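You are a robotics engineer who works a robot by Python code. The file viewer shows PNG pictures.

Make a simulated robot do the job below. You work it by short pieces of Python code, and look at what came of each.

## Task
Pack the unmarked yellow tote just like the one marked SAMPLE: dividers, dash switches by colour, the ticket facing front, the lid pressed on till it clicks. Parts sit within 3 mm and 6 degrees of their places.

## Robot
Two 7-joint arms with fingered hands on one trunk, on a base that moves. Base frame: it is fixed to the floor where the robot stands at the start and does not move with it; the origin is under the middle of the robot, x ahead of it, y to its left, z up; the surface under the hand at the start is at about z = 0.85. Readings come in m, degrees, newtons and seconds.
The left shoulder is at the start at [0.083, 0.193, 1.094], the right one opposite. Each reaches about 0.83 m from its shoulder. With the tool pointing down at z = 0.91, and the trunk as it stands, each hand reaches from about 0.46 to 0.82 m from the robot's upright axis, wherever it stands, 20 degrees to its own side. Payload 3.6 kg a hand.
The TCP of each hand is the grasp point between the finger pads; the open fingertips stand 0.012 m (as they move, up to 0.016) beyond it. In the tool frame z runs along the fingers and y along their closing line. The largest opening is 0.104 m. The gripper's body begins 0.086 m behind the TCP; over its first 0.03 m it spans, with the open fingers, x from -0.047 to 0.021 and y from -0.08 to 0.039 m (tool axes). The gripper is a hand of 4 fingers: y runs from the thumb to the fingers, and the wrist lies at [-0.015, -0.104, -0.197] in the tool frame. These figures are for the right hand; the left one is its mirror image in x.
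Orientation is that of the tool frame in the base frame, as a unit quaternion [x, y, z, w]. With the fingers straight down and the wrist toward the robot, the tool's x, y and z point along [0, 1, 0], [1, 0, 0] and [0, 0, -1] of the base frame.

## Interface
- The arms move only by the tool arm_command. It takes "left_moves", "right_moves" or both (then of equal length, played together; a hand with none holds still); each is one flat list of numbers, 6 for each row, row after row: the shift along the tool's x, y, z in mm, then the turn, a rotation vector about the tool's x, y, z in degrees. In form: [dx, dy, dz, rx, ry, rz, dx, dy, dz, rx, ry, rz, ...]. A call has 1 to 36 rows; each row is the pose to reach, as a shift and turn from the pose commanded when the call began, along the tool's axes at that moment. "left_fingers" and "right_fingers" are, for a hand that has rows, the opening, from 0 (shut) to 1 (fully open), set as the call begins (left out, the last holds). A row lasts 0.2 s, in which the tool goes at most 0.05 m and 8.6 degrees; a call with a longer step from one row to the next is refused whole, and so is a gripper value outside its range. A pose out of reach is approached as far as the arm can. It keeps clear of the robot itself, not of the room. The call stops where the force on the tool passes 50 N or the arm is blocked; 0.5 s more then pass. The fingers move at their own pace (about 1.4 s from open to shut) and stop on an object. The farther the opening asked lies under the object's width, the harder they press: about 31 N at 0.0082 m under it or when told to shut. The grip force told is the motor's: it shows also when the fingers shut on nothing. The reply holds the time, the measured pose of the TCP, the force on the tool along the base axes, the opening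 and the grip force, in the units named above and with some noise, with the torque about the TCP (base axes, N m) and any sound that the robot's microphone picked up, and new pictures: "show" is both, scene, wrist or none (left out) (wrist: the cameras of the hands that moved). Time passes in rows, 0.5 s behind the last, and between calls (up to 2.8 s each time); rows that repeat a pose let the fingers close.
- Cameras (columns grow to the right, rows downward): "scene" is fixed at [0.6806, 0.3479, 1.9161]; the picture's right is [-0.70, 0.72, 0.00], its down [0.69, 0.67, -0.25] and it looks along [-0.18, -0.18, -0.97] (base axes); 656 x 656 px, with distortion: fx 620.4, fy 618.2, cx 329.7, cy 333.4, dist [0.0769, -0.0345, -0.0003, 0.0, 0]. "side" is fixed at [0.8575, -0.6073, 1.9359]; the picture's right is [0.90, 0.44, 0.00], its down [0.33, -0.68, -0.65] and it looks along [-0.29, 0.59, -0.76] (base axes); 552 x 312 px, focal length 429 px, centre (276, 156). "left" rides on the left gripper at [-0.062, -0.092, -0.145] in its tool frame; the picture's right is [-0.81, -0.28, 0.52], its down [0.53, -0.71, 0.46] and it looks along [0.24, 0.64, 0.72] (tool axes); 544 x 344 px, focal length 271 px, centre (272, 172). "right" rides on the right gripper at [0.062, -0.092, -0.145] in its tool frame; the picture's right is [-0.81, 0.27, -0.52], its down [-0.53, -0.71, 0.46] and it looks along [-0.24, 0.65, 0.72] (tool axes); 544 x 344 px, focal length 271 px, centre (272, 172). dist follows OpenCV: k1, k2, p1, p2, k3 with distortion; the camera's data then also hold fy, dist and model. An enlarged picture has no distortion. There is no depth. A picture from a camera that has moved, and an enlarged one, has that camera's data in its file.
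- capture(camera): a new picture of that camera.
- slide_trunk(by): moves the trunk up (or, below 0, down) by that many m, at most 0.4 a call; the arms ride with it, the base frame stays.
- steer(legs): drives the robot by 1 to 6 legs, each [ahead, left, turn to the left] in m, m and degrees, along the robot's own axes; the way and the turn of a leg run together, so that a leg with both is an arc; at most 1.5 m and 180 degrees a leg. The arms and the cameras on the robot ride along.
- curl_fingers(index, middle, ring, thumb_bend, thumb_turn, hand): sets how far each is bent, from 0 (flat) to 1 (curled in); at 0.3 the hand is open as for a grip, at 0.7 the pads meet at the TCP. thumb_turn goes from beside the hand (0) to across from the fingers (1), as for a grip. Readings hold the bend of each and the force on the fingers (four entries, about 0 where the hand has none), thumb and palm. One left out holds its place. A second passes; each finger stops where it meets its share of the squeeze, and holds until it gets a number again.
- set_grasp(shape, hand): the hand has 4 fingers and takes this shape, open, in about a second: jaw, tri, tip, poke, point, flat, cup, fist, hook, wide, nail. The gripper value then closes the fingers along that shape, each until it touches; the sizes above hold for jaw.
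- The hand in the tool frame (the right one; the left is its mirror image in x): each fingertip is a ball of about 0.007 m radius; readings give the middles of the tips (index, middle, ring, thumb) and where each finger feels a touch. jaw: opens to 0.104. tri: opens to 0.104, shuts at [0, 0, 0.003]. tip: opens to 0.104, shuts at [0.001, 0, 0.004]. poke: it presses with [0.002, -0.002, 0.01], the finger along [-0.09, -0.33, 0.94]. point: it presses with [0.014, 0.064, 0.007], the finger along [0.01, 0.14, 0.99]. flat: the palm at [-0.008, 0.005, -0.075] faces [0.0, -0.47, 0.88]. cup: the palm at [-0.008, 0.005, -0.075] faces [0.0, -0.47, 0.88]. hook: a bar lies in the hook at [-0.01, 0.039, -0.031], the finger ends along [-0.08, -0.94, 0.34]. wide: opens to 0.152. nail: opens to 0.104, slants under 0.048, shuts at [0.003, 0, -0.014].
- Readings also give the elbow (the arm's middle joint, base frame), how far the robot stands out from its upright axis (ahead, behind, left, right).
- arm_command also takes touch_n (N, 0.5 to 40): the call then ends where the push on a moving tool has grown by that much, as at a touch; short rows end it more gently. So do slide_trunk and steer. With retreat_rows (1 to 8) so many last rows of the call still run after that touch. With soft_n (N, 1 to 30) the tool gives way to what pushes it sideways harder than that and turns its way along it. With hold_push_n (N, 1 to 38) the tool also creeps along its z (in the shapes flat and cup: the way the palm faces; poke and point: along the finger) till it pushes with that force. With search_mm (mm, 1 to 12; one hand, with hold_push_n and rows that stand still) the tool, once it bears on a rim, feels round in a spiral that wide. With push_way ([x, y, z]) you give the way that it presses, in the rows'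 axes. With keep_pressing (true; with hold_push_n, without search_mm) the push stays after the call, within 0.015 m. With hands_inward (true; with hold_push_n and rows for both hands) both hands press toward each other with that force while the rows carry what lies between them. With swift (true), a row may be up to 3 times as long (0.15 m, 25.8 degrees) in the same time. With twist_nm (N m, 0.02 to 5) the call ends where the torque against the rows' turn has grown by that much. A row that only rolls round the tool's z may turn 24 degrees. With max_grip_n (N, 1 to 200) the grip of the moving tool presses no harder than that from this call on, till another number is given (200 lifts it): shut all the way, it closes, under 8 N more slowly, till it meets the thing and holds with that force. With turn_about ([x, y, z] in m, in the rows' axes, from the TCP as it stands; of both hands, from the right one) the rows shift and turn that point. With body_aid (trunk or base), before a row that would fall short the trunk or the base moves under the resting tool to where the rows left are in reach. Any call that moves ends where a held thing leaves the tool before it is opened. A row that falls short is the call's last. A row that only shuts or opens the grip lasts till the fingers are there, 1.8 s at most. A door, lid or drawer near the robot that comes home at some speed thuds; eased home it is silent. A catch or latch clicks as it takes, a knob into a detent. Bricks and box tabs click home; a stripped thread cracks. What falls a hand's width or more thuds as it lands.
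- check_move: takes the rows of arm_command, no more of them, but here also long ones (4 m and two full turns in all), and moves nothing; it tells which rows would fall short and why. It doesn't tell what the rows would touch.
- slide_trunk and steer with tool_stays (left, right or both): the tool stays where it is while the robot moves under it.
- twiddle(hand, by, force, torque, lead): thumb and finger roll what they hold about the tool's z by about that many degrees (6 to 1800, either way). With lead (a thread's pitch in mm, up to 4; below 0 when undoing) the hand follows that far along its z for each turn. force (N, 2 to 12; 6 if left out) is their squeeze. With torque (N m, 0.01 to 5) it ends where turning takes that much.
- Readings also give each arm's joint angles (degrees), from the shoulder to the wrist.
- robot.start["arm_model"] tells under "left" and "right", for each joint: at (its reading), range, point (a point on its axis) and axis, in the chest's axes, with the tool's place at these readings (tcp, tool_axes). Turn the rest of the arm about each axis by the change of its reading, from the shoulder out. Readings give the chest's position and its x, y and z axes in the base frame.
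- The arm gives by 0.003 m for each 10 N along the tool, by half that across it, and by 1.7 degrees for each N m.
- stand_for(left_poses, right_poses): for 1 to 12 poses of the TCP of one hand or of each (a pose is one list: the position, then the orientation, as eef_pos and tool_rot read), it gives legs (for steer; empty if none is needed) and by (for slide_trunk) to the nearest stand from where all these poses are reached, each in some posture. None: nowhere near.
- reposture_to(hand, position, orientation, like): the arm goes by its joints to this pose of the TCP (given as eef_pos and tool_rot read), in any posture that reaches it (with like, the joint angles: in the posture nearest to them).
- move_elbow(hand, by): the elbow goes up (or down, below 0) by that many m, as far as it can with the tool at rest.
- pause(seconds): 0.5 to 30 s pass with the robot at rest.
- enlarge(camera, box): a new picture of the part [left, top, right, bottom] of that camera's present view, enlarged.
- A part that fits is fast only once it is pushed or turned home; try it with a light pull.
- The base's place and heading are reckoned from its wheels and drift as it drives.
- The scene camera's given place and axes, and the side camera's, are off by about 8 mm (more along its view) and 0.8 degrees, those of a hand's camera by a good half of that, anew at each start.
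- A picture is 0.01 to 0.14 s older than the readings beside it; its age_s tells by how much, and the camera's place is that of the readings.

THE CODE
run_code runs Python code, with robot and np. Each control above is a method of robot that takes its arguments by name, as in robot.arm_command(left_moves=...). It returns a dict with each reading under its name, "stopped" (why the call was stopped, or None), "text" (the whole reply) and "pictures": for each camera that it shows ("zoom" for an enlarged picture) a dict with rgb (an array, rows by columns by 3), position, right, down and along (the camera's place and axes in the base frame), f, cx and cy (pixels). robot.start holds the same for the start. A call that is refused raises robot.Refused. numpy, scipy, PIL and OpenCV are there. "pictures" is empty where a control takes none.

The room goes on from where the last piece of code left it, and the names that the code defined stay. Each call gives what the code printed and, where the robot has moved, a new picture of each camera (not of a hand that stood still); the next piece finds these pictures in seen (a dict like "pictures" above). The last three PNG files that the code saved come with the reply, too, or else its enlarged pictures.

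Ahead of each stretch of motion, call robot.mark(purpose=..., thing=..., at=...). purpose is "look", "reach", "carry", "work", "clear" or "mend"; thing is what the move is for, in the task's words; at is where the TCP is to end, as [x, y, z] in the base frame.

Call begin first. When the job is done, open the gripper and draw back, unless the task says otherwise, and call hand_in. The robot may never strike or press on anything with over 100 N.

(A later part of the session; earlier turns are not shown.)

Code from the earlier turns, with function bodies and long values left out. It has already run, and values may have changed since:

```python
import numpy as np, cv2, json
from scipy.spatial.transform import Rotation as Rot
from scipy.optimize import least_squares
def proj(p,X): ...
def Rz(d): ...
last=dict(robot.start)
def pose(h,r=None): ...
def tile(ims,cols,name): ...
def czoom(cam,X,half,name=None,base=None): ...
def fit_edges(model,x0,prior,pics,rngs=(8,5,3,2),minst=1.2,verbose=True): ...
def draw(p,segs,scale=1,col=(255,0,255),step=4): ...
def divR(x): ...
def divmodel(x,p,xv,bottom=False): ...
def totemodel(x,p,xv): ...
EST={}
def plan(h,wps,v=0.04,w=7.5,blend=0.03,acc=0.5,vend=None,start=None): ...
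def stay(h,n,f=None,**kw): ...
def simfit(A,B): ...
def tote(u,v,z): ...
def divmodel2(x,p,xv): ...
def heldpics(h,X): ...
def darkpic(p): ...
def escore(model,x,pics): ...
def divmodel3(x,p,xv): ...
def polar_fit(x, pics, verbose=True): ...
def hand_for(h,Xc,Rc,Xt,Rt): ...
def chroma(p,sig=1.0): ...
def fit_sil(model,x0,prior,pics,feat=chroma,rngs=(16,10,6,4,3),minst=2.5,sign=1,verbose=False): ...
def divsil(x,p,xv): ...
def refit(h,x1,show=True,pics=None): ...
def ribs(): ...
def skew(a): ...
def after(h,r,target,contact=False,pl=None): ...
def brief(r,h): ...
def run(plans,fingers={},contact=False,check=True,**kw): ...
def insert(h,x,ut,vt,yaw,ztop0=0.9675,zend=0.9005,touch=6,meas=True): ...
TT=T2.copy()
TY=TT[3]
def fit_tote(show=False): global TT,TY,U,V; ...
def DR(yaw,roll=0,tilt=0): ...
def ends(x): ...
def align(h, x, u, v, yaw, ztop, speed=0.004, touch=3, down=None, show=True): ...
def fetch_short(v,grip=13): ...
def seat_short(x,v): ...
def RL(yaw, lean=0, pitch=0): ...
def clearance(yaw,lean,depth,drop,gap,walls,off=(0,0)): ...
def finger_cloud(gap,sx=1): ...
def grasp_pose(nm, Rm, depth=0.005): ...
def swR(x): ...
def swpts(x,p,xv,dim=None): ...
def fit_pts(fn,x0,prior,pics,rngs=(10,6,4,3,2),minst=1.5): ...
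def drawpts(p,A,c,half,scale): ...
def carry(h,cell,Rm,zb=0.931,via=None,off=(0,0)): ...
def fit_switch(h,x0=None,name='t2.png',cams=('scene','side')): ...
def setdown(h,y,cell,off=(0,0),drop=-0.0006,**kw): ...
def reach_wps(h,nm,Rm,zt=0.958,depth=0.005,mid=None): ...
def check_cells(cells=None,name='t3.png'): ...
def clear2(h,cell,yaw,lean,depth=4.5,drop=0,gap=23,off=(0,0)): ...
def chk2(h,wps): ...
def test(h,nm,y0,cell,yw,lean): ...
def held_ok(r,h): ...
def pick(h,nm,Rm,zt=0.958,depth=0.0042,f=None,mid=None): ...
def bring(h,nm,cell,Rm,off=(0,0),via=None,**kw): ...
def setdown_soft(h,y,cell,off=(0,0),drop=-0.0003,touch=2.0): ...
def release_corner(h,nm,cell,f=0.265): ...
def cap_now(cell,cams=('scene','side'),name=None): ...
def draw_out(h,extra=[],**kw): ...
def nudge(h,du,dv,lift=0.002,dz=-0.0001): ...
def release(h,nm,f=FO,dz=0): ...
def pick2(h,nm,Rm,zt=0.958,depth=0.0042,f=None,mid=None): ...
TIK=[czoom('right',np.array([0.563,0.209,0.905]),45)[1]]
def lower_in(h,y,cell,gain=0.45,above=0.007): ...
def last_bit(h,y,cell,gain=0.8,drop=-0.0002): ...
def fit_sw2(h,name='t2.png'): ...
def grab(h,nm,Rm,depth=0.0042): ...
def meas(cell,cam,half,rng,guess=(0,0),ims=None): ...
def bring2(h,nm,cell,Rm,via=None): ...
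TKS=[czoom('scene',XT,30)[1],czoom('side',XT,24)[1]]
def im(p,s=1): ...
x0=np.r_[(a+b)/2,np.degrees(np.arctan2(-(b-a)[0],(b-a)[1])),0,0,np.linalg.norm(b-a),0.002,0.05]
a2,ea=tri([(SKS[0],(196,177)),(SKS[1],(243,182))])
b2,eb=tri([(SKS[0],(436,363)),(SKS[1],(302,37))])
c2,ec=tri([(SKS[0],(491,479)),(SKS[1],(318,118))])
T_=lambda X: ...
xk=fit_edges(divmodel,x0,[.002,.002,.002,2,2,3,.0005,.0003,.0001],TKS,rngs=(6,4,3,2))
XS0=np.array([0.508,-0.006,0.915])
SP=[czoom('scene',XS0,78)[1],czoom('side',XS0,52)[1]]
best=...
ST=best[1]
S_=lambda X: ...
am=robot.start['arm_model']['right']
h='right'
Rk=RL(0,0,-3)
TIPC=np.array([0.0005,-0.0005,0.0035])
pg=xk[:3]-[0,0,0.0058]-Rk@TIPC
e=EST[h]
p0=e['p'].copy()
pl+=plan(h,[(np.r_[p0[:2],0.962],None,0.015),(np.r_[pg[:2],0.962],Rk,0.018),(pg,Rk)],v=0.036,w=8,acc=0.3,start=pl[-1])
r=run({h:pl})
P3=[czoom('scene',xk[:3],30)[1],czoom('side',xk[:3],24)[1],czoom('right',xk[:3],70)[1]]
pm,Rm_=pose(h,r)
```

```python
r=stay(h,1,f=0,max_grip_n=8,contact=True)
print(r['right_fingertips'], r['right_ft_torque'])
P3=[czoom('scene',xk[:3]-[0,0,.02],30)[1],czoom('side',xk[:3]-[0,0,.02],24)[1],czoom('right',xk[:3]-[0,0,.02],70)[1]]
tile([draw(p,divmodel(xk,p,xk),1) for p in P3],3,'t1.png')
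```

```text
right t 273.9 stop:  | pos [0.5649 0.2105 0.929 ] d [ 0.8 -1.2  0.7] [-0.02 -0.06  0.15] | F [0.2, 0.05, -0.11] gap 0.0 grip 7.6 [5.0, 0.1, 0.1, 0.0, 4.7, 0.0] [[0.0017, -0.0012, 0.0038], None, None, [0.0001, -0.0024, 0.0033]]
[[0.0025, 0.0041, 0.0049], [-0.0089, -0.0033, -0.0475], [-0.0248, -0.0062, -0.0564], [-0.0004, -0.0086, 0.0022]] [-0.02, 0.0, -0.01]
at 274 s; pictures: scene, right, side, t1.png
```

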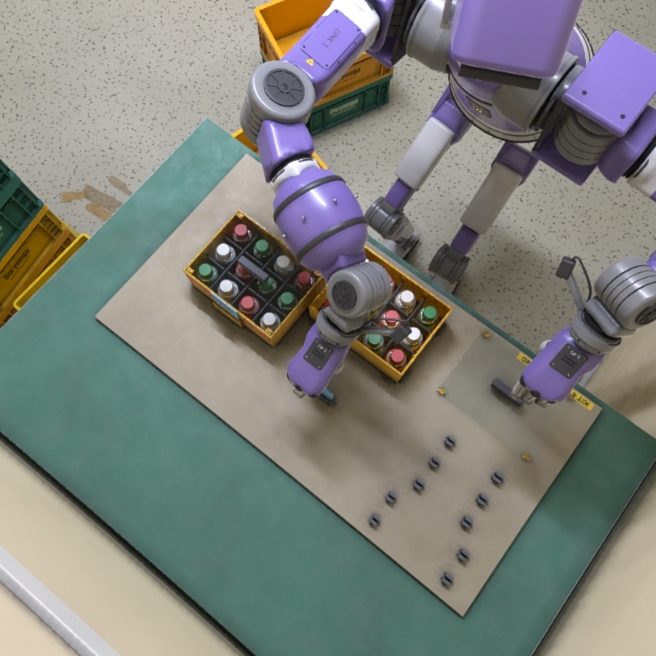

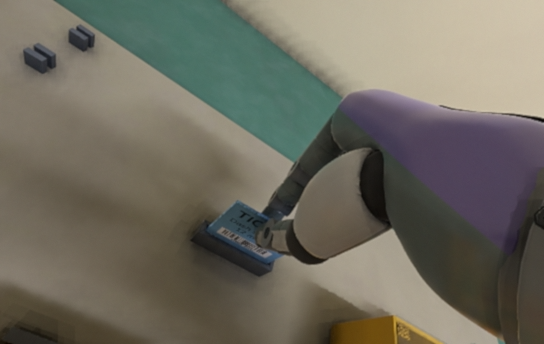

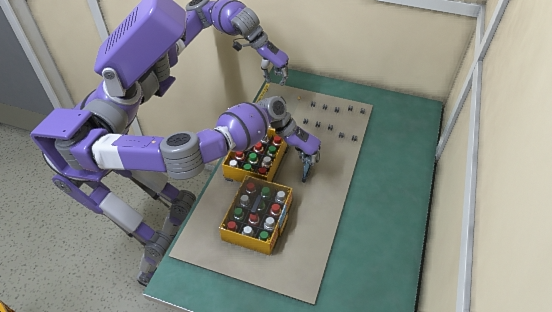

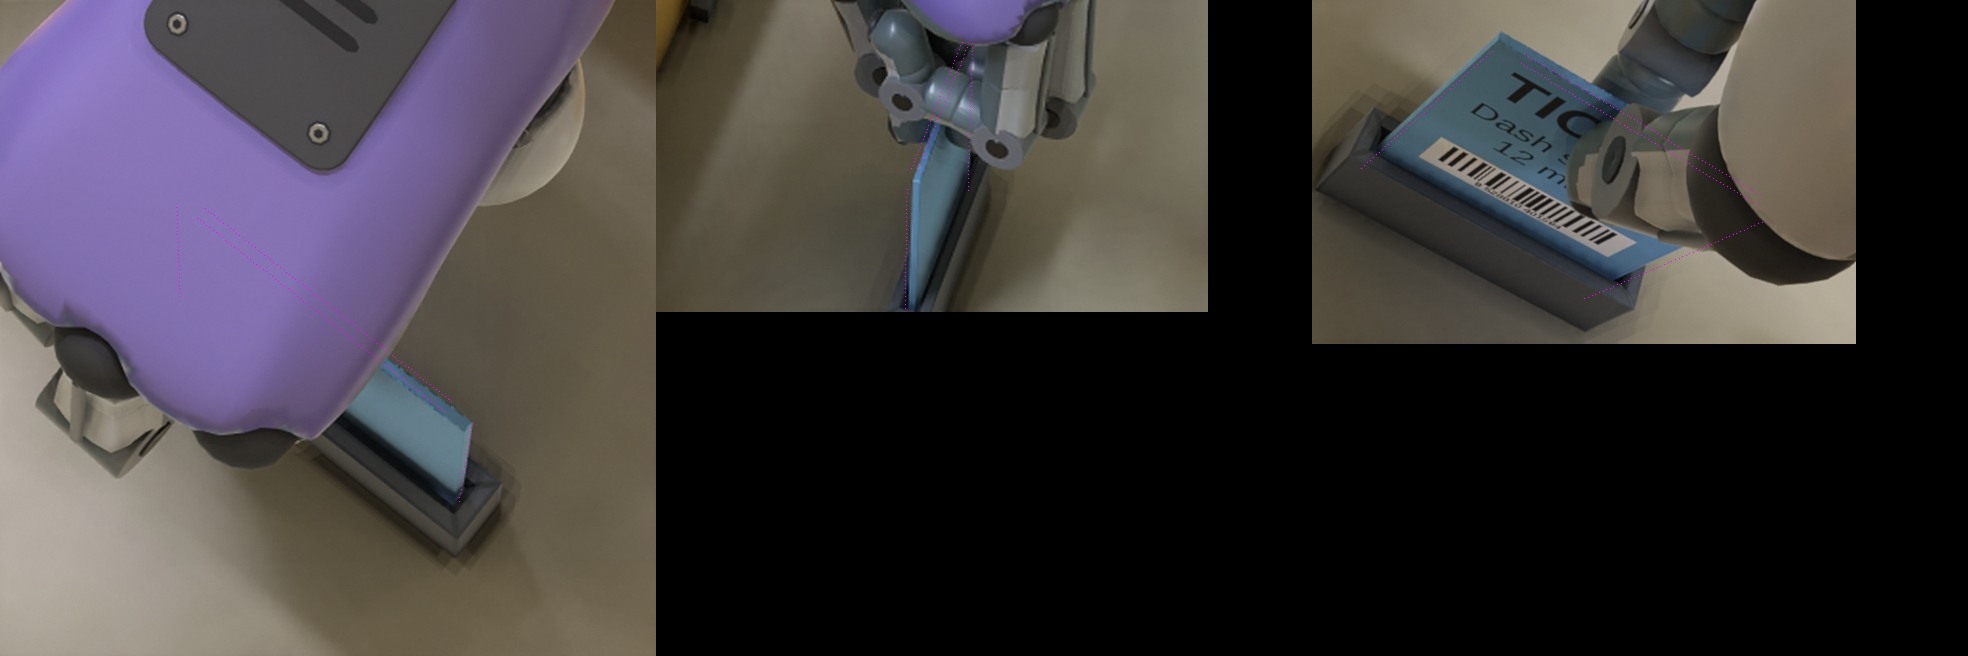

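```python
e=EST[h]; p0=e['p'].copy(); ph=tote(-0.080,0,1.001)-Rk@TIPC
robot.mark(purpose='carry',thing='ticket',at=list(tote(-0.0762,0,0.938)))
pl=[(p0+[0,0,d],e['R']) for d in (0.003,0.010,0.020)]
pl+=plan(h,[(np.r_[p0[:2],1.014],None,0.02),(np.r_[ph[:2],1.014],Rk,0.015),(ph,Rk)],v=0.032,w=8,acc=0.3,start=pl[-1])
r=run({h:pl})
print(r['right_fingertips'])
pm,Rm_=pose(h,r); xt=np.r_[pm+Rm_@np.array([0.001,-0.0018,0.0035])+[0,0,0.0054],TY,0,0,0.055,0.002,0.070]
def tkpics(x): 
    X=x[:3]-[0,0,.035]; ps=[czoom('scene',X,34)[1],czoom('side',X,30)[1],czoom('right',X,72)[1]]; ps[-1]['hand']=True; return ps
P3=tkpics(xt)
tile([draw(p,divmodel2(xt,p,xt),1) for p in P3],3,'t1.png')
```

```text
right t 277.6 stop:  | pos [0.319  0.1816 1.0036] d [ 0.9  0.1 -0.6] [-0.01 -0.07  0.11] | F [0.0, -0.6, -0.1] gap 0.0 grip 7.8 [7.9, 0.0, 0.1, 0.0, 7.9, 0.1] [[0.0027, -0.0006, 0.0026], None, None, [0.0003, -0.0037, 0.0031]]
[[0.0023, 0.0032, 0.0041], [-0.0094, -0.0018, -0.0579], [-0.0251, -0.0042, -0.0656], [0.0005, -0.0083, 0.0037]]
at 278 s; pictures: scene, right, side, t1.png
```

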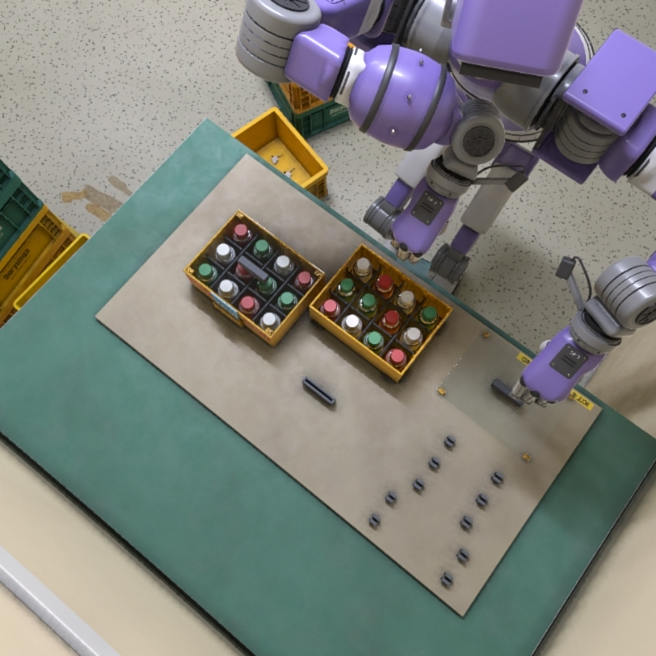

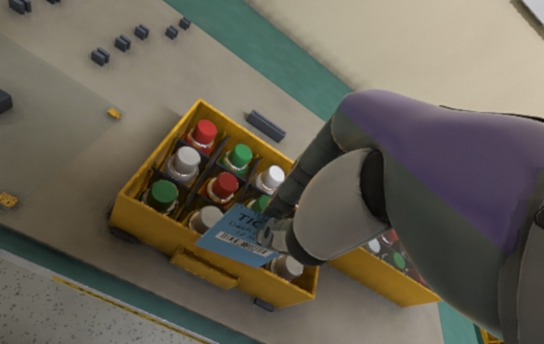

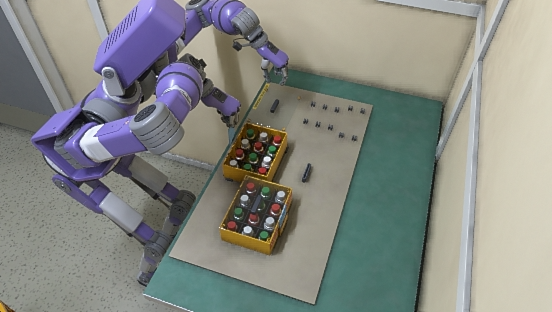

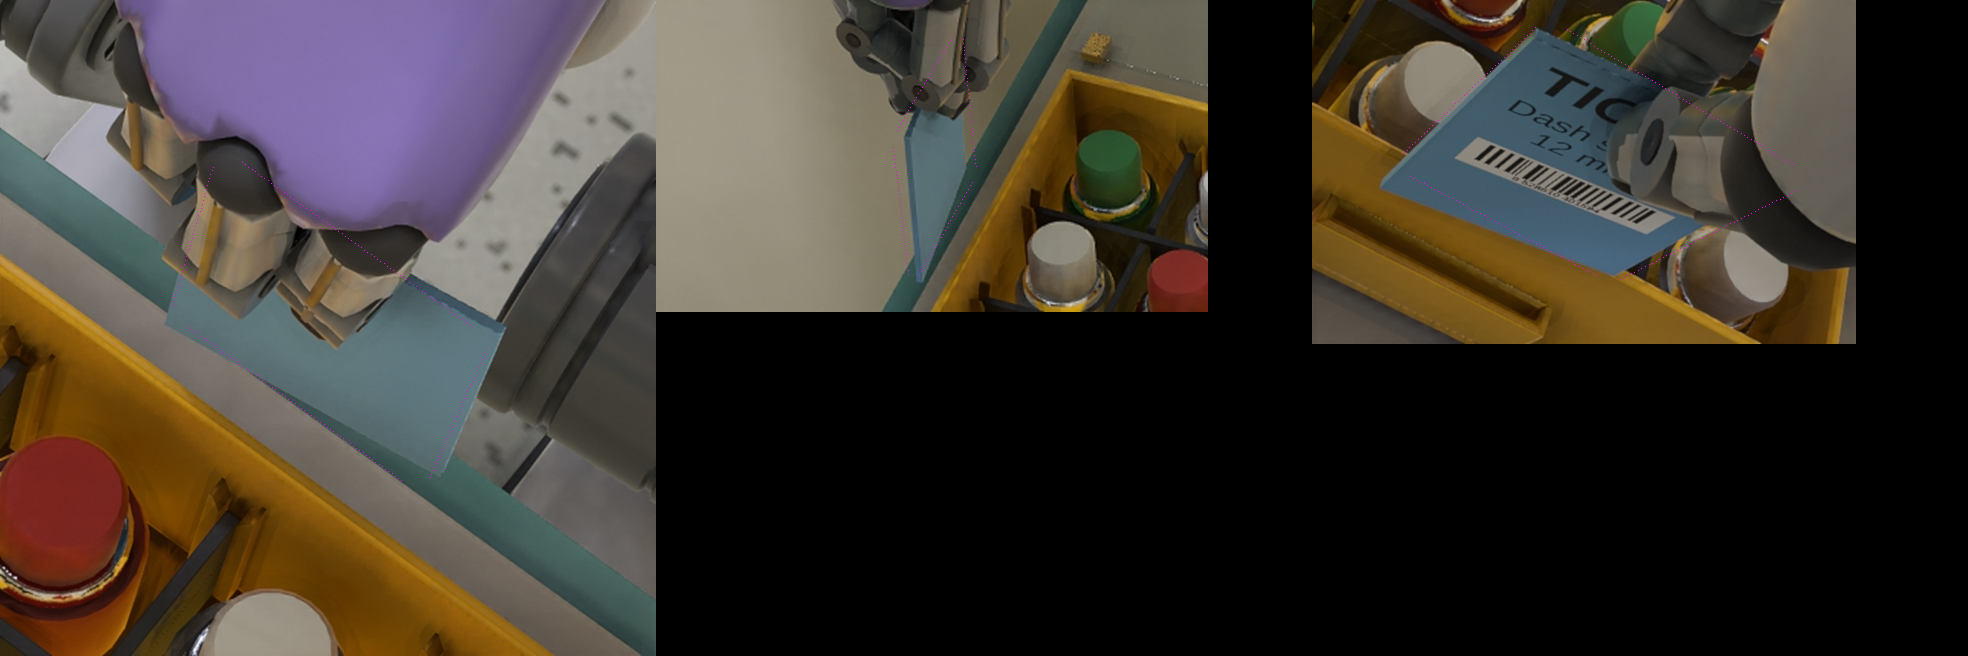

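```python
def tkpt(x,a,b,z): return x[:3]+divR(x)@np.array([a*x[7]/2,b*x[6]/2,-z*x[8]])
obs=[(0,(165,323),(1,-1,1)),(0,(441,475),(1,1,1)),(0,(505,328),(-1,1,0)),(1,(263,281),(0,-1,1)),(1,(253,134),(0,-1,0)),(2,(225,29),(1,1,0)),(2,(69,187),(-1,1,1)),(2,(304,276),(-1,-1,1))]
def fcorn(xt,obs,P3):
    def f(z):
        x=np.r_[z[:6],xt[6:8],z[6]]
        return np.concatenate([proj(P3[i],tkpt(x,*c)+(z[7:10] if P3[i].get('hand') else 0))[0]-uv for i,uv,c in obs]+[z[7:10]/0.0008,[(z[6]-0.07)/0.001]])
    s=least_squares(f,np.r_[xt[:6],0.07,0,0,0],x_scale=[.001]*3+[1]*3+[.001]*4); print('res',s.fun.round(1)); return np.r_[s.x[:6],xt[6:8],s.x[6],s.x[7:]]
x1=fcorn(xt,obs,P3); print(x1)
def blue(p):
    i=p['rgb'].astype(np.float32); return -(i[...,2]-i[...,0])*1.5
def tkfit(x1,P3,name='t1.png',rngs=(8,6,4,3)):
    y,s,info=fit_sil(divsil,x1,[.003,.003,.003,4,4,4,.0001,.00005,.0003,.0008,.0008,.0008],P3,feat=blue,rngs=rngs,minst=1.5); print(s,info)
    tile([draw(p,divsil(y,p,y),1) for p in P3],3,name); tkshow(y); return y
def tkshow(y):
    print('yaw',round(y[3]-TY,2),'roll',round(y[4],2),'tilt',round(y[5],2),'H',round(y[8]*1000,1),'top',T_(y[:3]),'bottom -v',T_(tkpt(y,0,-1,1)),'+v',T_(tkpt(y,0,1,1)),'handcam',(y[9:]*1000).round(1))
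fit_tote(); tkshow(x1)
yk=tkfit(x1,P3)
check_cells(name='t3.png')
```

```text
res [ 2.1  0.6 -2.5 -0.7  0.6 -0.2  0.7 -1.6 -0.6  1.6 -0.1 -0.8  1.6  1.6 -1.5 -0.9 -1.7 -0.1  0.2  0.2]
[ 0.318   0.1837  1.0072 14.1895 -0.2947  1.5385  0.055   0.002   0.0702 -0.0014 -0.0001  0.0001]
tote moved (u,v) mm [-0.   0.1 -0.2] yaw -0.03 score 426 [0.3969 0.1917 0.9249 6.911 ]
yaw 7.28 roll -0.29 tilt 1.54 H 70.2 top [ -79.2    1.5 1007.2] bottom -v [-77.6 -26.3 937.2] +v [-84.5  28.2 936.9] handcam [-1.4 -0.1  0.1]
295 [(79, 82, -0.04), (103, 106, -0.04), (113, 121, -0.0)]
yaw 7.36 roll 0.28 tilt 1.38 H 70.4 top [ -79.5    1.4 1006.9] bottom -v [-77.7 -25.8 936.3] +v [-84.8  28.8 936.6] handcam [-1.7  0.1  1. ]
L w4 | scene d(u,v)=(-1.1,-0.7) r1.03 sc3.3 | side d(u,v)=(-0.8,-0.5) r1.02 sc3.5
H g4 | scene d(u,v)=(-0.4,-0.6) r1.00 sc3.3 | side d(u,v)=(-0.5,-0.6) r1.02 sc2.7
D r4 | scene d(u,v)=(0.4,0.1) r1.00 sc3.2 | side d(u,v)=(0.3,0.1) r1.01 sc2.6
I w3 | scene d(u,v)=(0.8,-1.4) r1.00 sc2.7 | side d(u,v)=(1.0,-1.1) r1.02 sc3.1
E g1 | scene d(u,v)=(0.7,-1.5) r1.00 sc2.2 | side d(u,v)=(0.8,-1.2) r1.01 sc2.0
C r3 | scene d(u,v)=(0.8,1.0) r1.00 sc3.5 | side d(u,v)=(0.6,0.9) r1.02 sc2.9
K w2 | scene d(u,v)=(0.6,-1.1) r1.00 sc3.1 | side d(u,v)=(0.6,-0.8) r1.01 sc3.2
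F g3 | scene d(u,v)=(0.4,-0.6) r0.99 sc2.3 | side d(u,v)=(0.5,-0.3) r1.02 sc2.3
G g2 | scene d(u,v)=(-0.1,-1.4) r0.99 sc2.4 | side d(u,v)=(-0.1,-1.2) r1.02 sc2.3
J w1 | scene d(u,v)=(1.7,-1.3) r1.00 sc2.3 | side d(u,v)=(1.8,-1.1) r1.02 sc2.9
B r2 | scene d(u,v)=(-1.3,-0.2) r0.99 sc1.9 | side d(u,v)=(-1.0,0.2) r1.03 sc2.2
A r1 | scene d(u,v)=(1.4,-1.0) r1.03 sc1.3 | side d(u,v)=(1.8,0.1) r1.03 sc1.9
at 278 s; pictures: t1.png, t3.png
```

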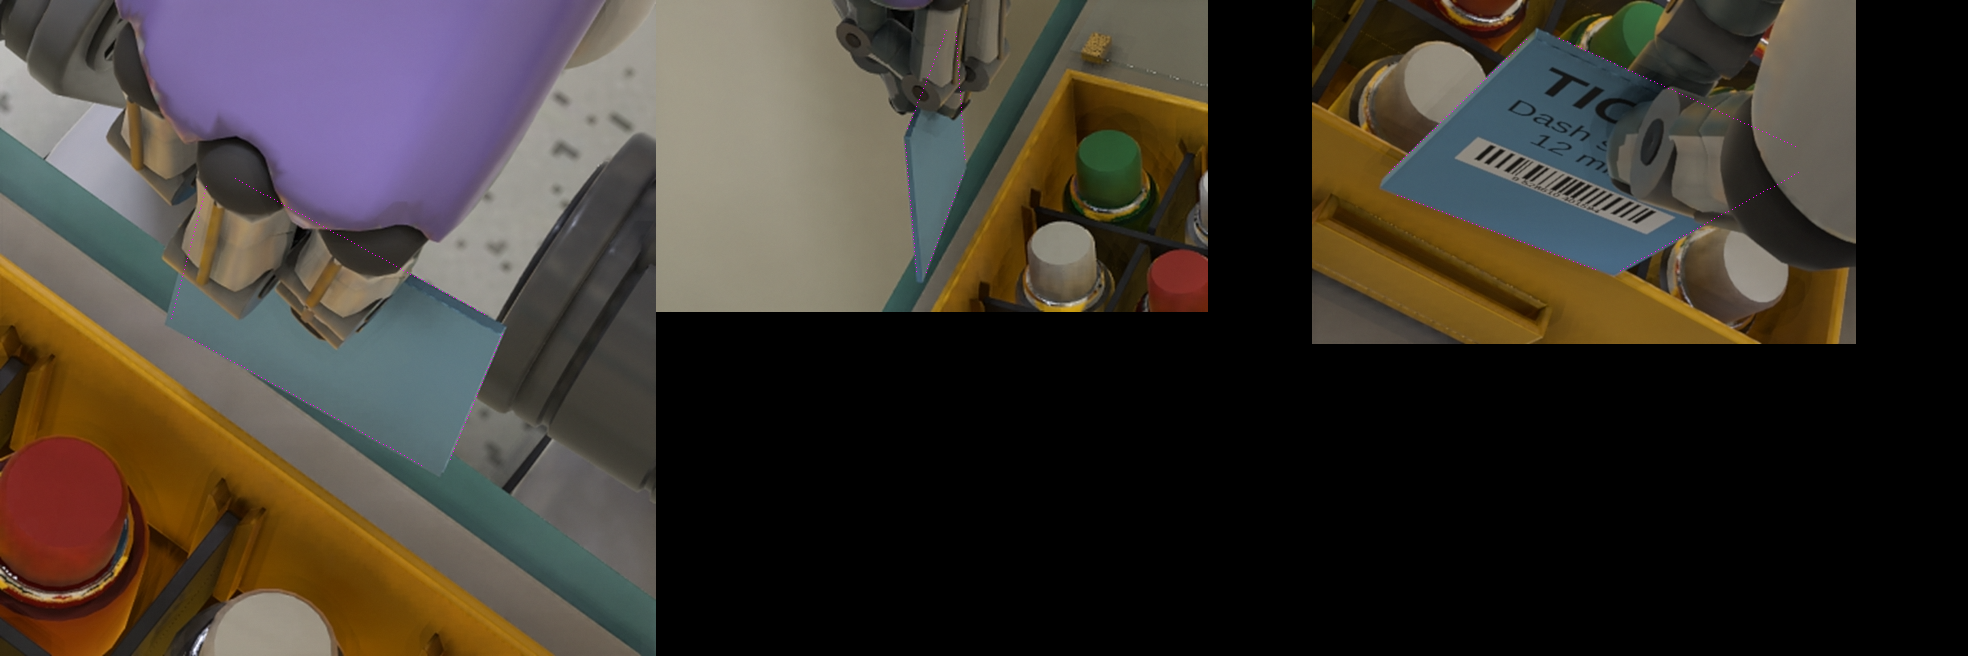

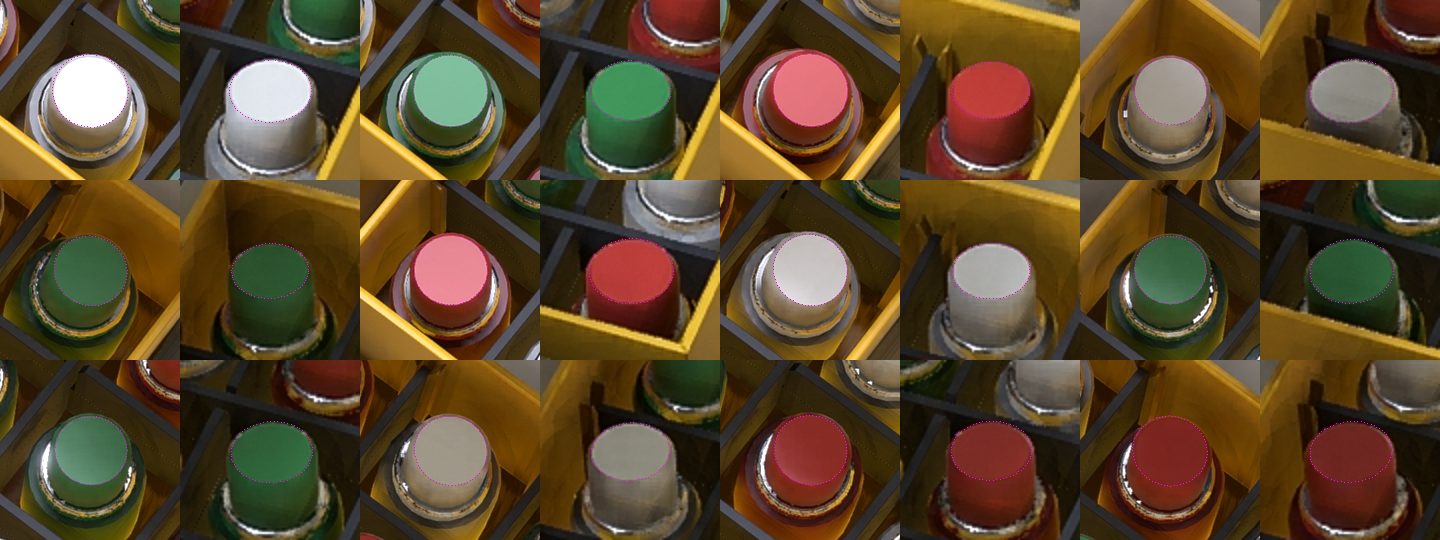

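```python
def tk_target(y,u,v,zb,tilt=0):
    Xc=tkpt(y,0,0,1); xt=np.r_[0,0,0,TY,0,tilt]
    return hand_for(h,Xc,divR(y),tote(u/1000,v/1000,zb),divR(xt))
def tk_pred(y,pa,pb):
    Rd=pb[1]@pa[1].T; c=pb[0]+Rd@(y[:3]-pa[0]); Rn=Rd@divR(y)
    a=Rot.from_matrix(Rn).as_euler('ZYX',degrees=True); return np.r_[c,a[0],a[2],a[1],y[6:9],0,0,0]
pa=(EST[h]['p'].copy(),EST[h]['R'].copy())
w1=tk_target(yk,-79.5,0.2,0.929,0); w2=tk_target(yk,-77.3,0,0.899,-0.5)
pl=plan(h,[(w1[0],w1[1],0.004),(w2[0],w2[1])],v=0.010,w=3,acc=0.5); print(len(pl))
r=run({h:pl})
x1=tk_pred(yk,pa,pose(h,r)); P3=tkpics(x1); yk2=tkfit(x1,P3,rngs=(12,8,6,4,3))
```

```text
8
right t 279.5 stop:  | pos [0.3209 0.1807 0.9695] d [0.9 0.3 2. ] [0.12 0.08 0.16] | F [-0.1, 0.6, -0.2] gap 0.0 grip 7.6 [7.6, 0.1, 0.0, 0.0, 7.6, 0.0] [[0.0008, -0.0012, 0.004], None, None, [0.0001, -0.0031, 0.003]]
177 [(36, 44, 0.05), (25, 32, -0.14), (116, 122, -0.04)]
yaw -1.2 roll -0.45 tilt 0.06 H 70.4 top [-78.1  -0.3 971.1] bottom -v [-78.8 -28.4 900.9] +v [-77.6  26.6 900.4] handcam [-0.2 -0.   0.3]
at 280 s; pictures: scene, right, side, t1.png
```

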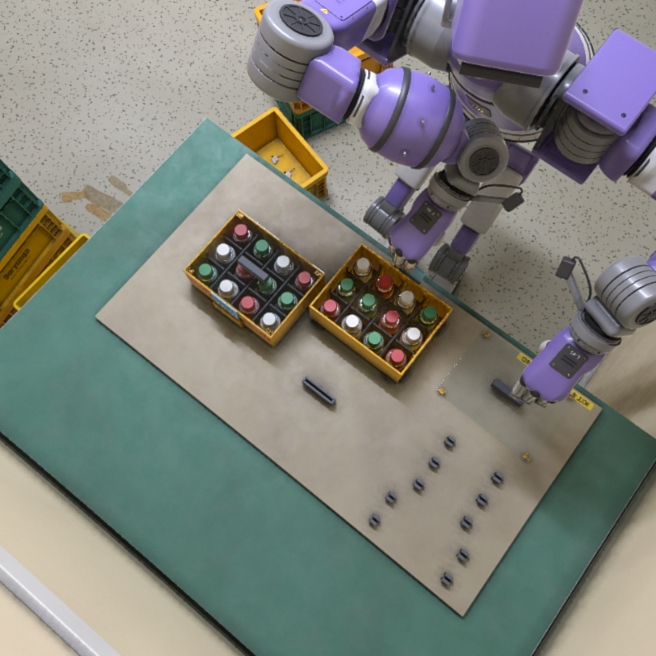

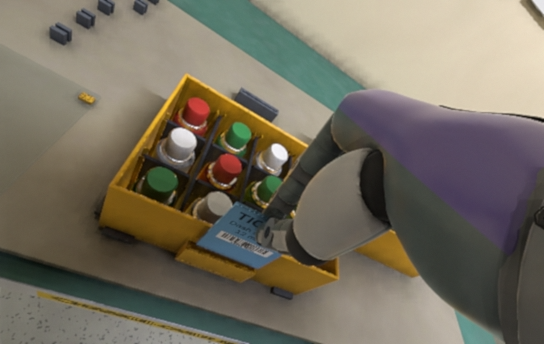

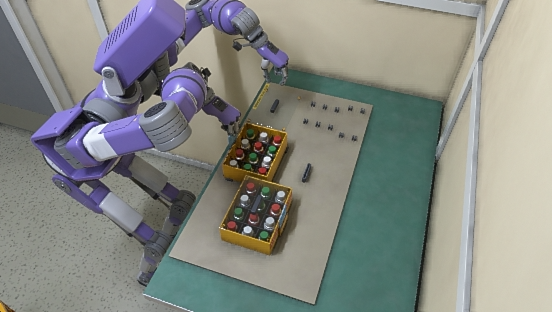

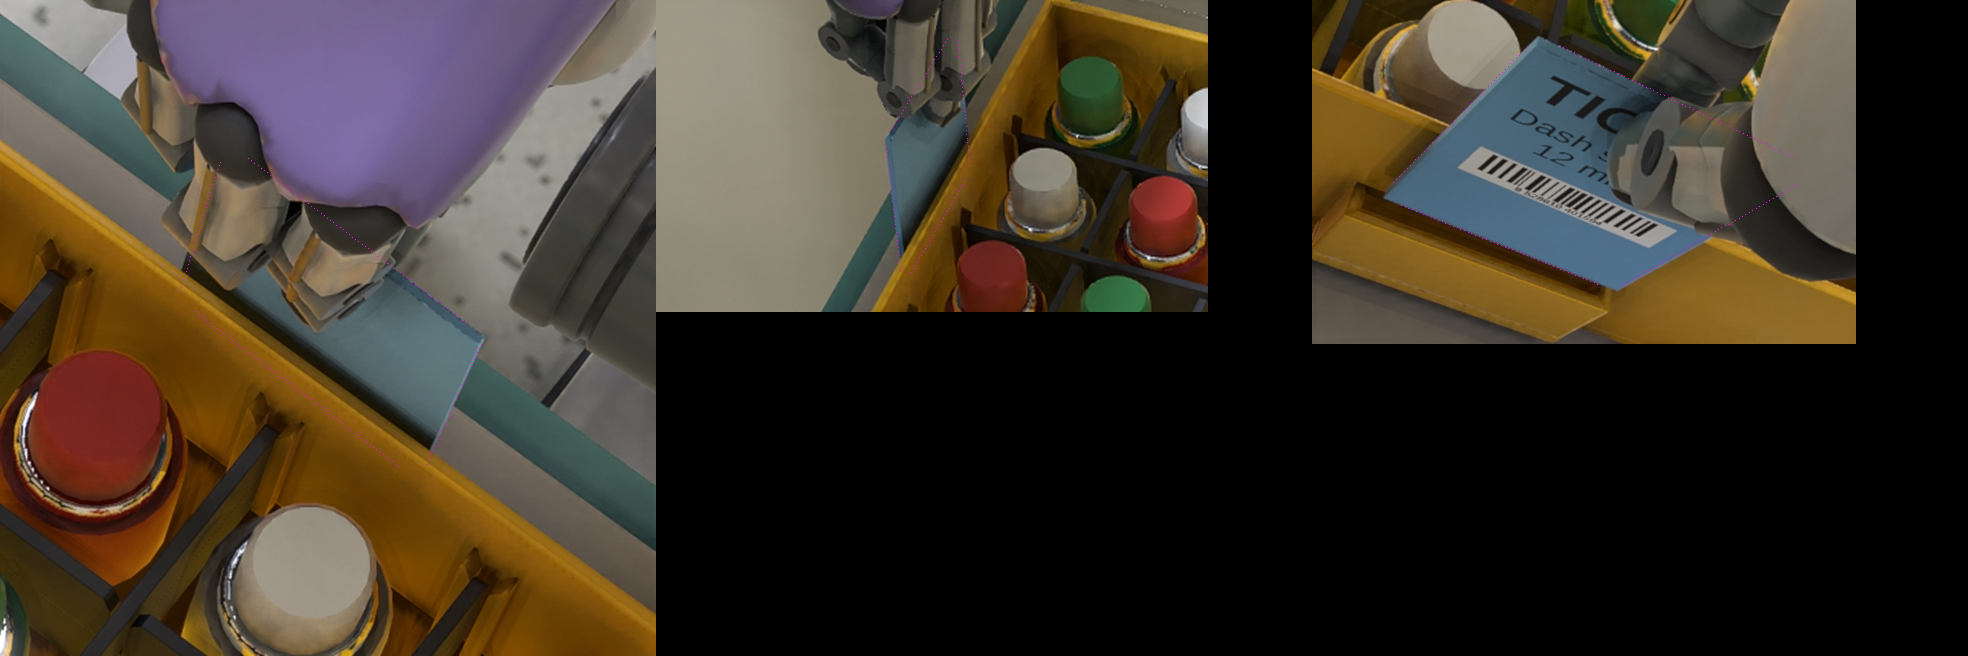

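```python
p=czoom('right',tote(-0.077,0,0.893),50)[1]
off=yk2[9:12]
W=lambda u,v,z: tote(u/1000,v/1000,z)+off
segs=[(W(-82,-32,0.892),W(-82,32,0.892)),(W(-82,-32,0.892),W(-73.5,-32,0.892)),(W(-82,32,0.892),W(-73.5,32,0.892)),(W(-73.5,-32,0.892),W(-73.5,32,0.892)),(W(-73.5,-60,0.925),W(-73.5,60,0.925))]
i1=draw(p,segs,2.5,step=6)
i2=draw(p,[(tkpt(yk2,0,-1,1)+off-[0,0,z],tkpt(yk2,0,1,1)+off-[0,0,z]) for z in (0,0.0086)],2.5,col=(0,255,0),step=6)
tile([i1,i2],1,'t1.png')
```

```text
at 280 s; pictures: t1.png
```

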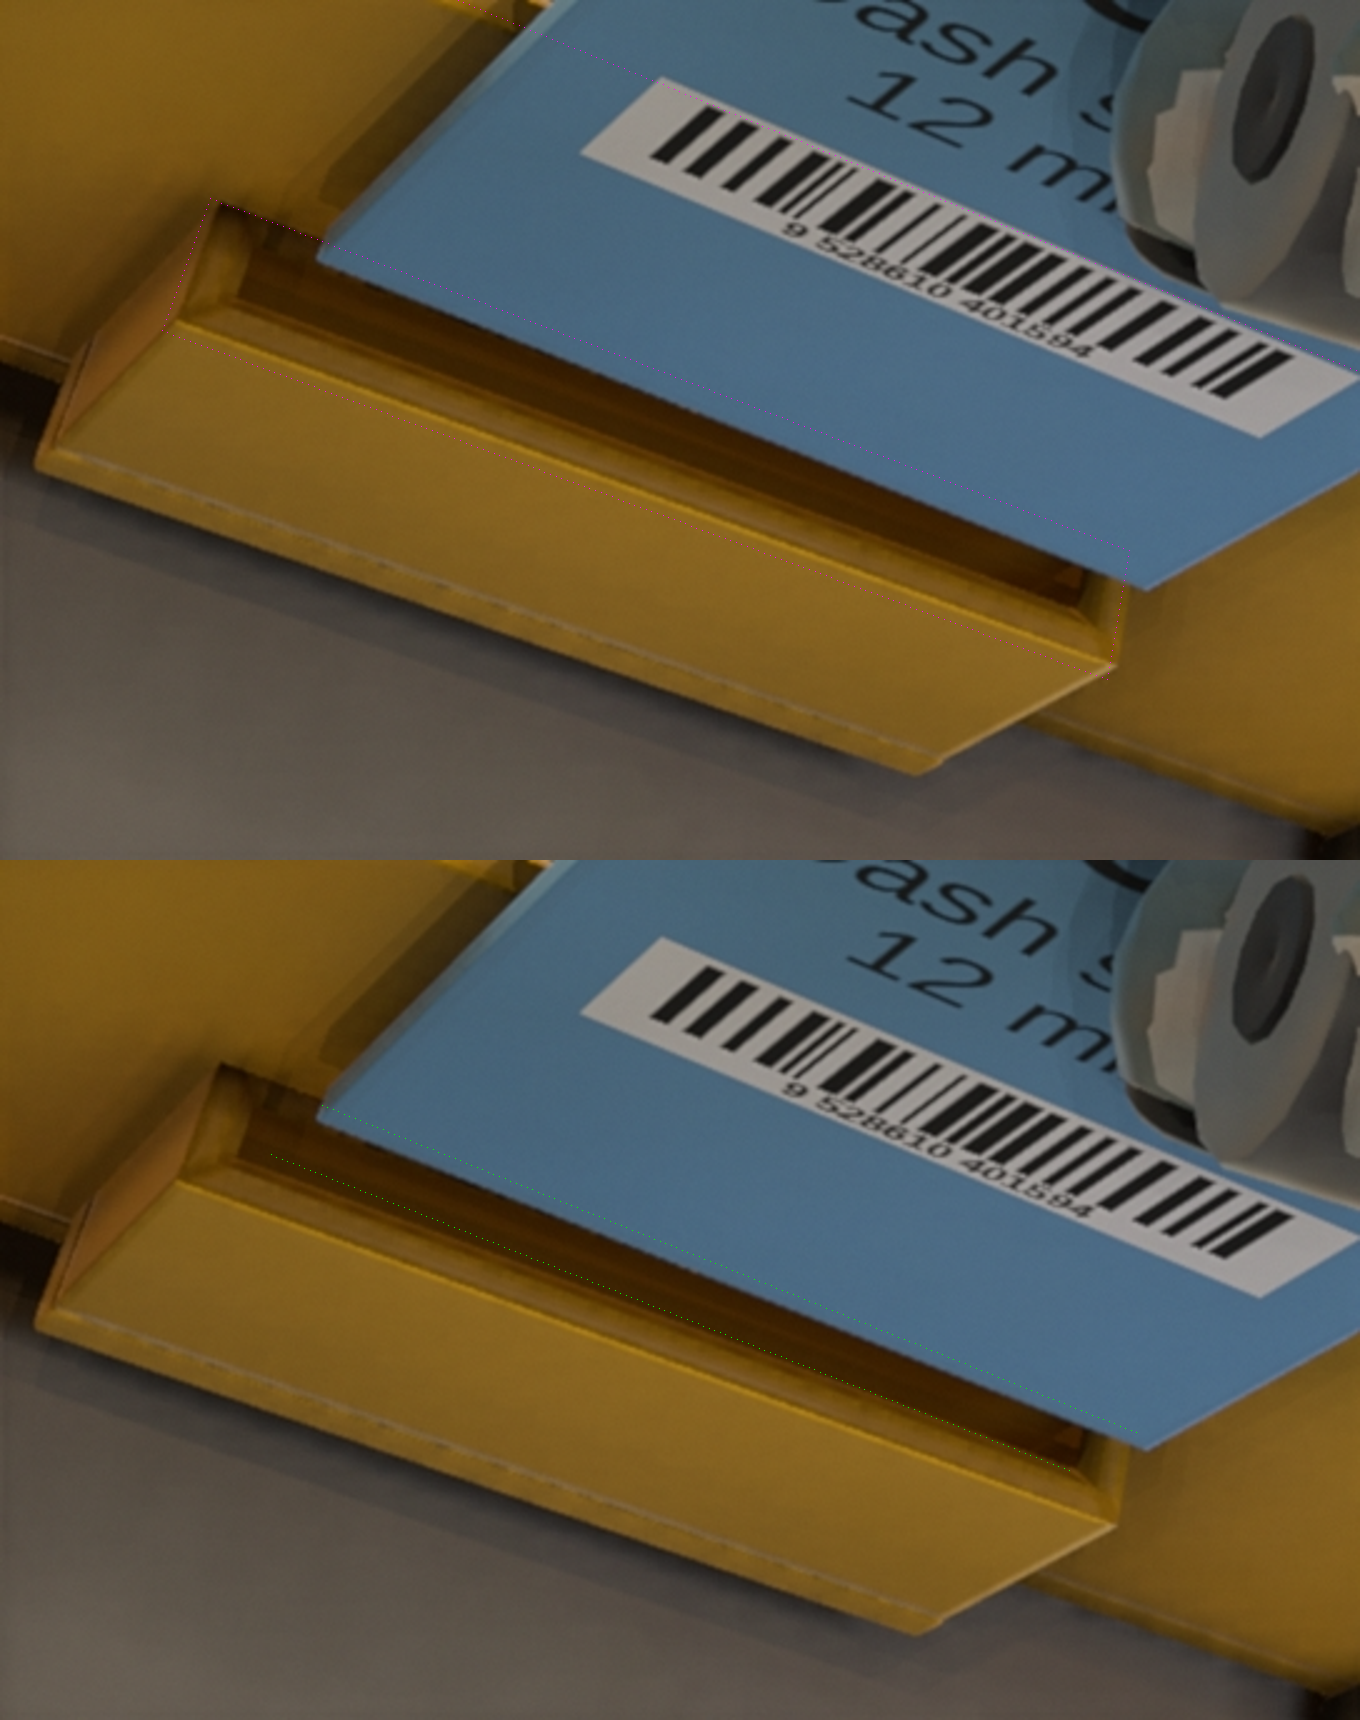

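```python
pa=(EST[h]['p'].copy(),EST[h]['R'].copy())
ws=[tk_target(yk2,u,v,z,0) for u,v,z in[(-77.2,-0.4,0.8975),(-76.9,-0.3,0.893),(-76.7,-0.2,0.888),(-76.6,-0.2,0.883),(-76.6,-0.2,0.878),(-76.6,-0.2,0.8745),(-76.6,-0.2,0.872)]]
r=run({h:ws},touch_n=2.0,contact=True)
x1=tk_pred(yk2,pa,pose(h,r)); P3=tkpics(x1)
def divsil3(x,p,xv):
    s=divsil(x,p,xv); return [s[0],s[2],s[3]]
def tkfit2(x1,P3,name='t1.png',rngs=(10,7,5,3)):
    y,s,info=fit_sil(divsil3,x1,[.002,.002,.002,3,3,3,.0001,.00005,.0001,.0008,.0008,.0008],P3,feat=blue,rngs=rngs,minst=1.5); print(s,info)
    tile([draw(p,divsil(y,p,y),1) for p in P3],3,name); tkshow(y); return y
yk3=tkfit2(x1,P3)
```

```text
right t 281.3 stop:  | pos [0.3209 0.182  0.9395] d [-0.6  1.3  0.6] [-0.38  0.08 -0.07] | F [0.2, -0.6, -0.1] gap 0.0 grip 8.0 [7.6, 0.0, 0.1, 0.0, 7.6, 0.0] [[0.0016, -0.0007, 0.0038], None, None, [0.0015, -0.0026, 0.0031]]
93 [(29, 37, 0.27), (17, 17, 0.17), (47, 50, -0.0)]
yaw -0.76 roll 0.37 tilt 1.56 H 70.4 top [-77.    0.4 942.1] bottom -v [-79.3 -26.6 871.5] +v [-78.6  28.4 871.9] handcam [-0.   0.3 -0.1]
at 281 s; pictures: scene, right, side, t1.png
```

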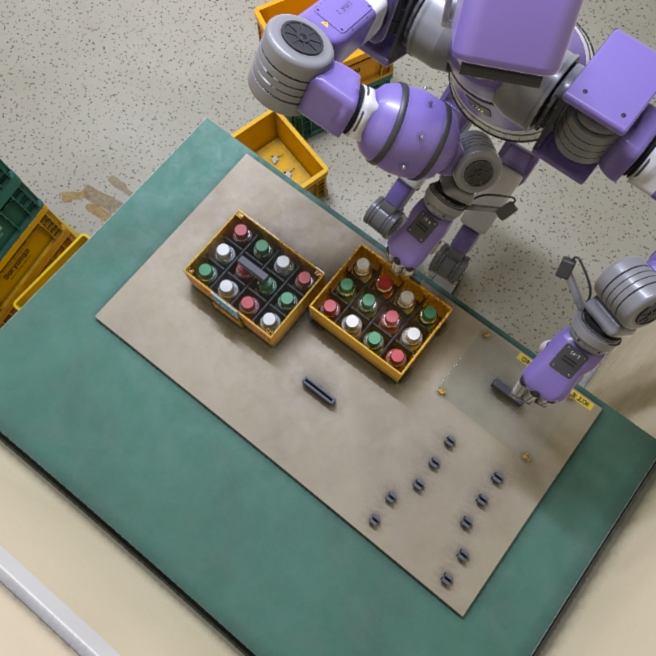

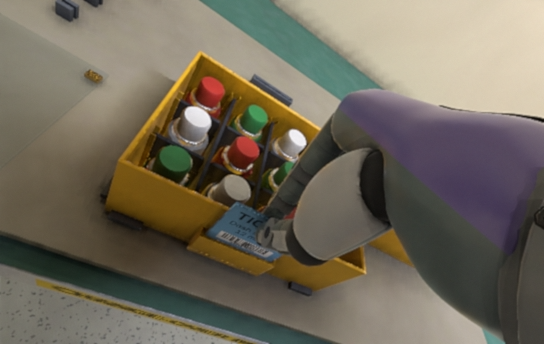

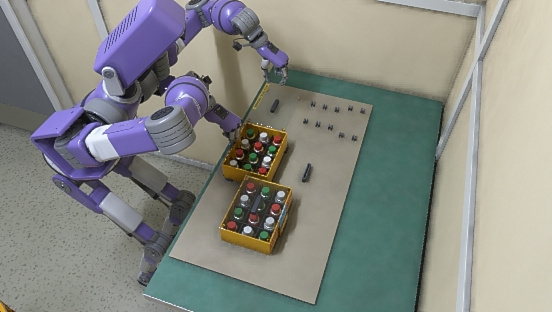

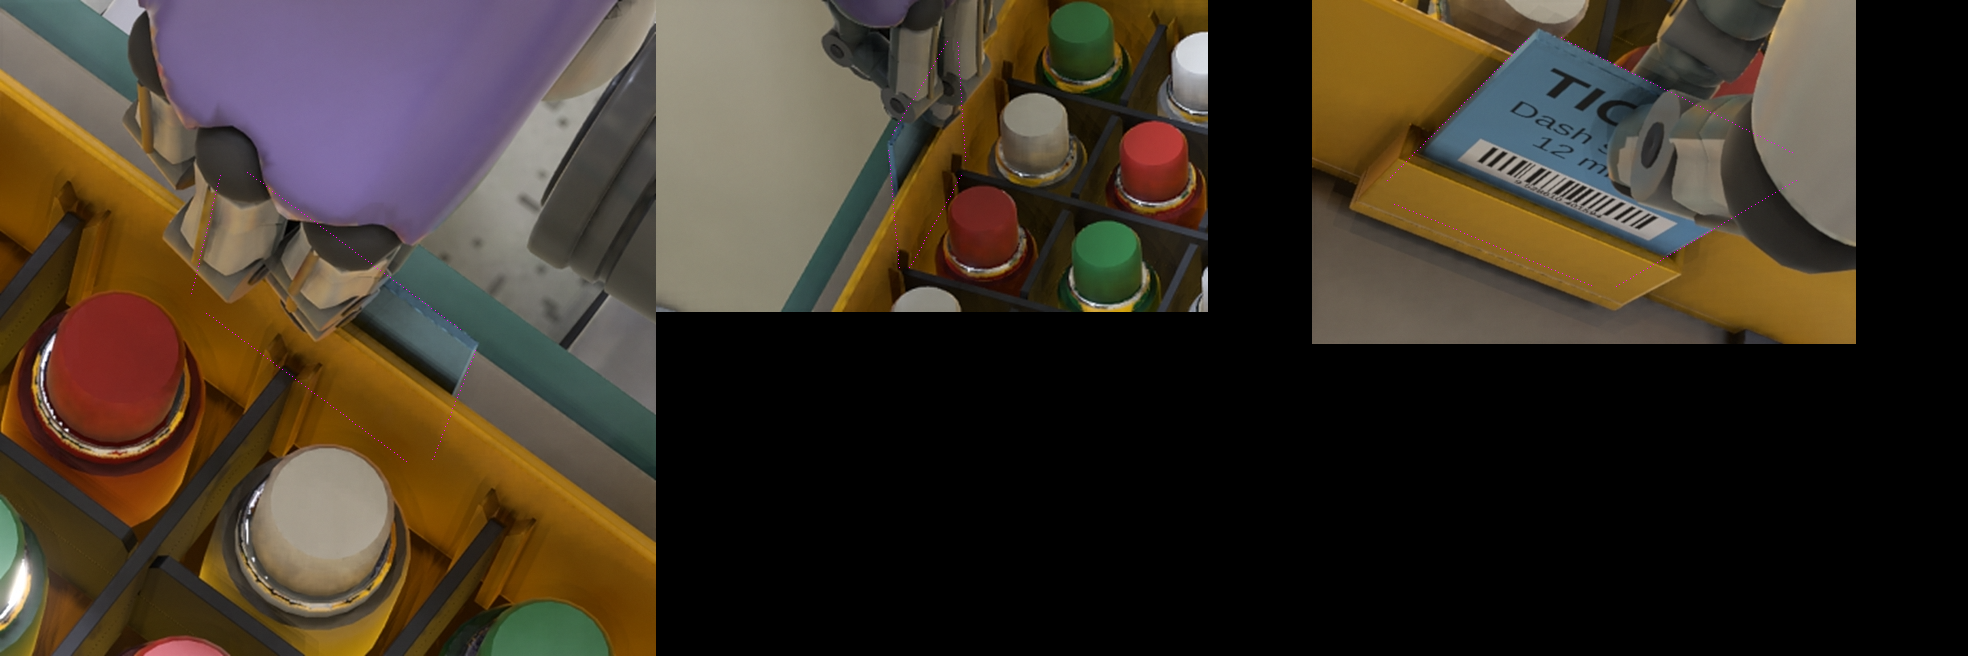

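```python
e=EST[h]; p0=e['p'].copy()
r=run({h:[(p0+[0,0,-d],e['R']) for d in (0.0009,0.0017)]},contact=True)
robot.mark(purpose='clear',thing='ticket',at=list(p0+[0,0,0.04]))
r=stay(h,1,f=0.16,contact=True)
print(r['right_fingertips'])
x1=yk3.copy(); x1[2]=0.9402; x1[5]=0.5; x1[9:]=0; P3=tkpics(x1); yk4=tkfit2(x1,P3)
```

```text
right t 281.8 stop:  | pos [0.3204 0.1794 0.9387] d [-1.1 -1.3  1.5] [-0.38  0.08 -0.07] | F [-0.4, -0.2, 0.9] gap 0.0 grip 8.3 [7.6, 0.0, 0.0, 0.0, 7.6, 0.1] [[0.0013, -0.0018, 0.0033], None, None, [0.0009, -0.0027, 0.0025]]
right t 283.3 stop:  | pos [0.3204 0.1794 0.9388] d [-1.1 -1.3  1.6] [-0.38  0.08 -0.07] | F [0.07, 0.18, 0.01] gap 0.0183 grip 0.1 [0.0, 0.0, 0.0, 0.1, 0.1, 0.0] 
[[0.0003, 0.0165, 0.0038], [-0.0092, -0.0052, -0.0505], [-0.0243, -0.0069, -0.0562], [-0.0005, -0.0159, 0.0026]]
68 [(28, 31, -0.01), (24, 30, 0.03), (16, 18, -0.22)]
yaw -0.91 roll 1.76 tilt -0.2 H 70.4 top [-78.3  -0.7 941.7] bottom -v [-78.5 -26.1 870.5] +v [-77.6  28.9 872.1] handcam [0.6 1.3 0.2]
at 283 s; pictures: scene, right, side, t1.png
```

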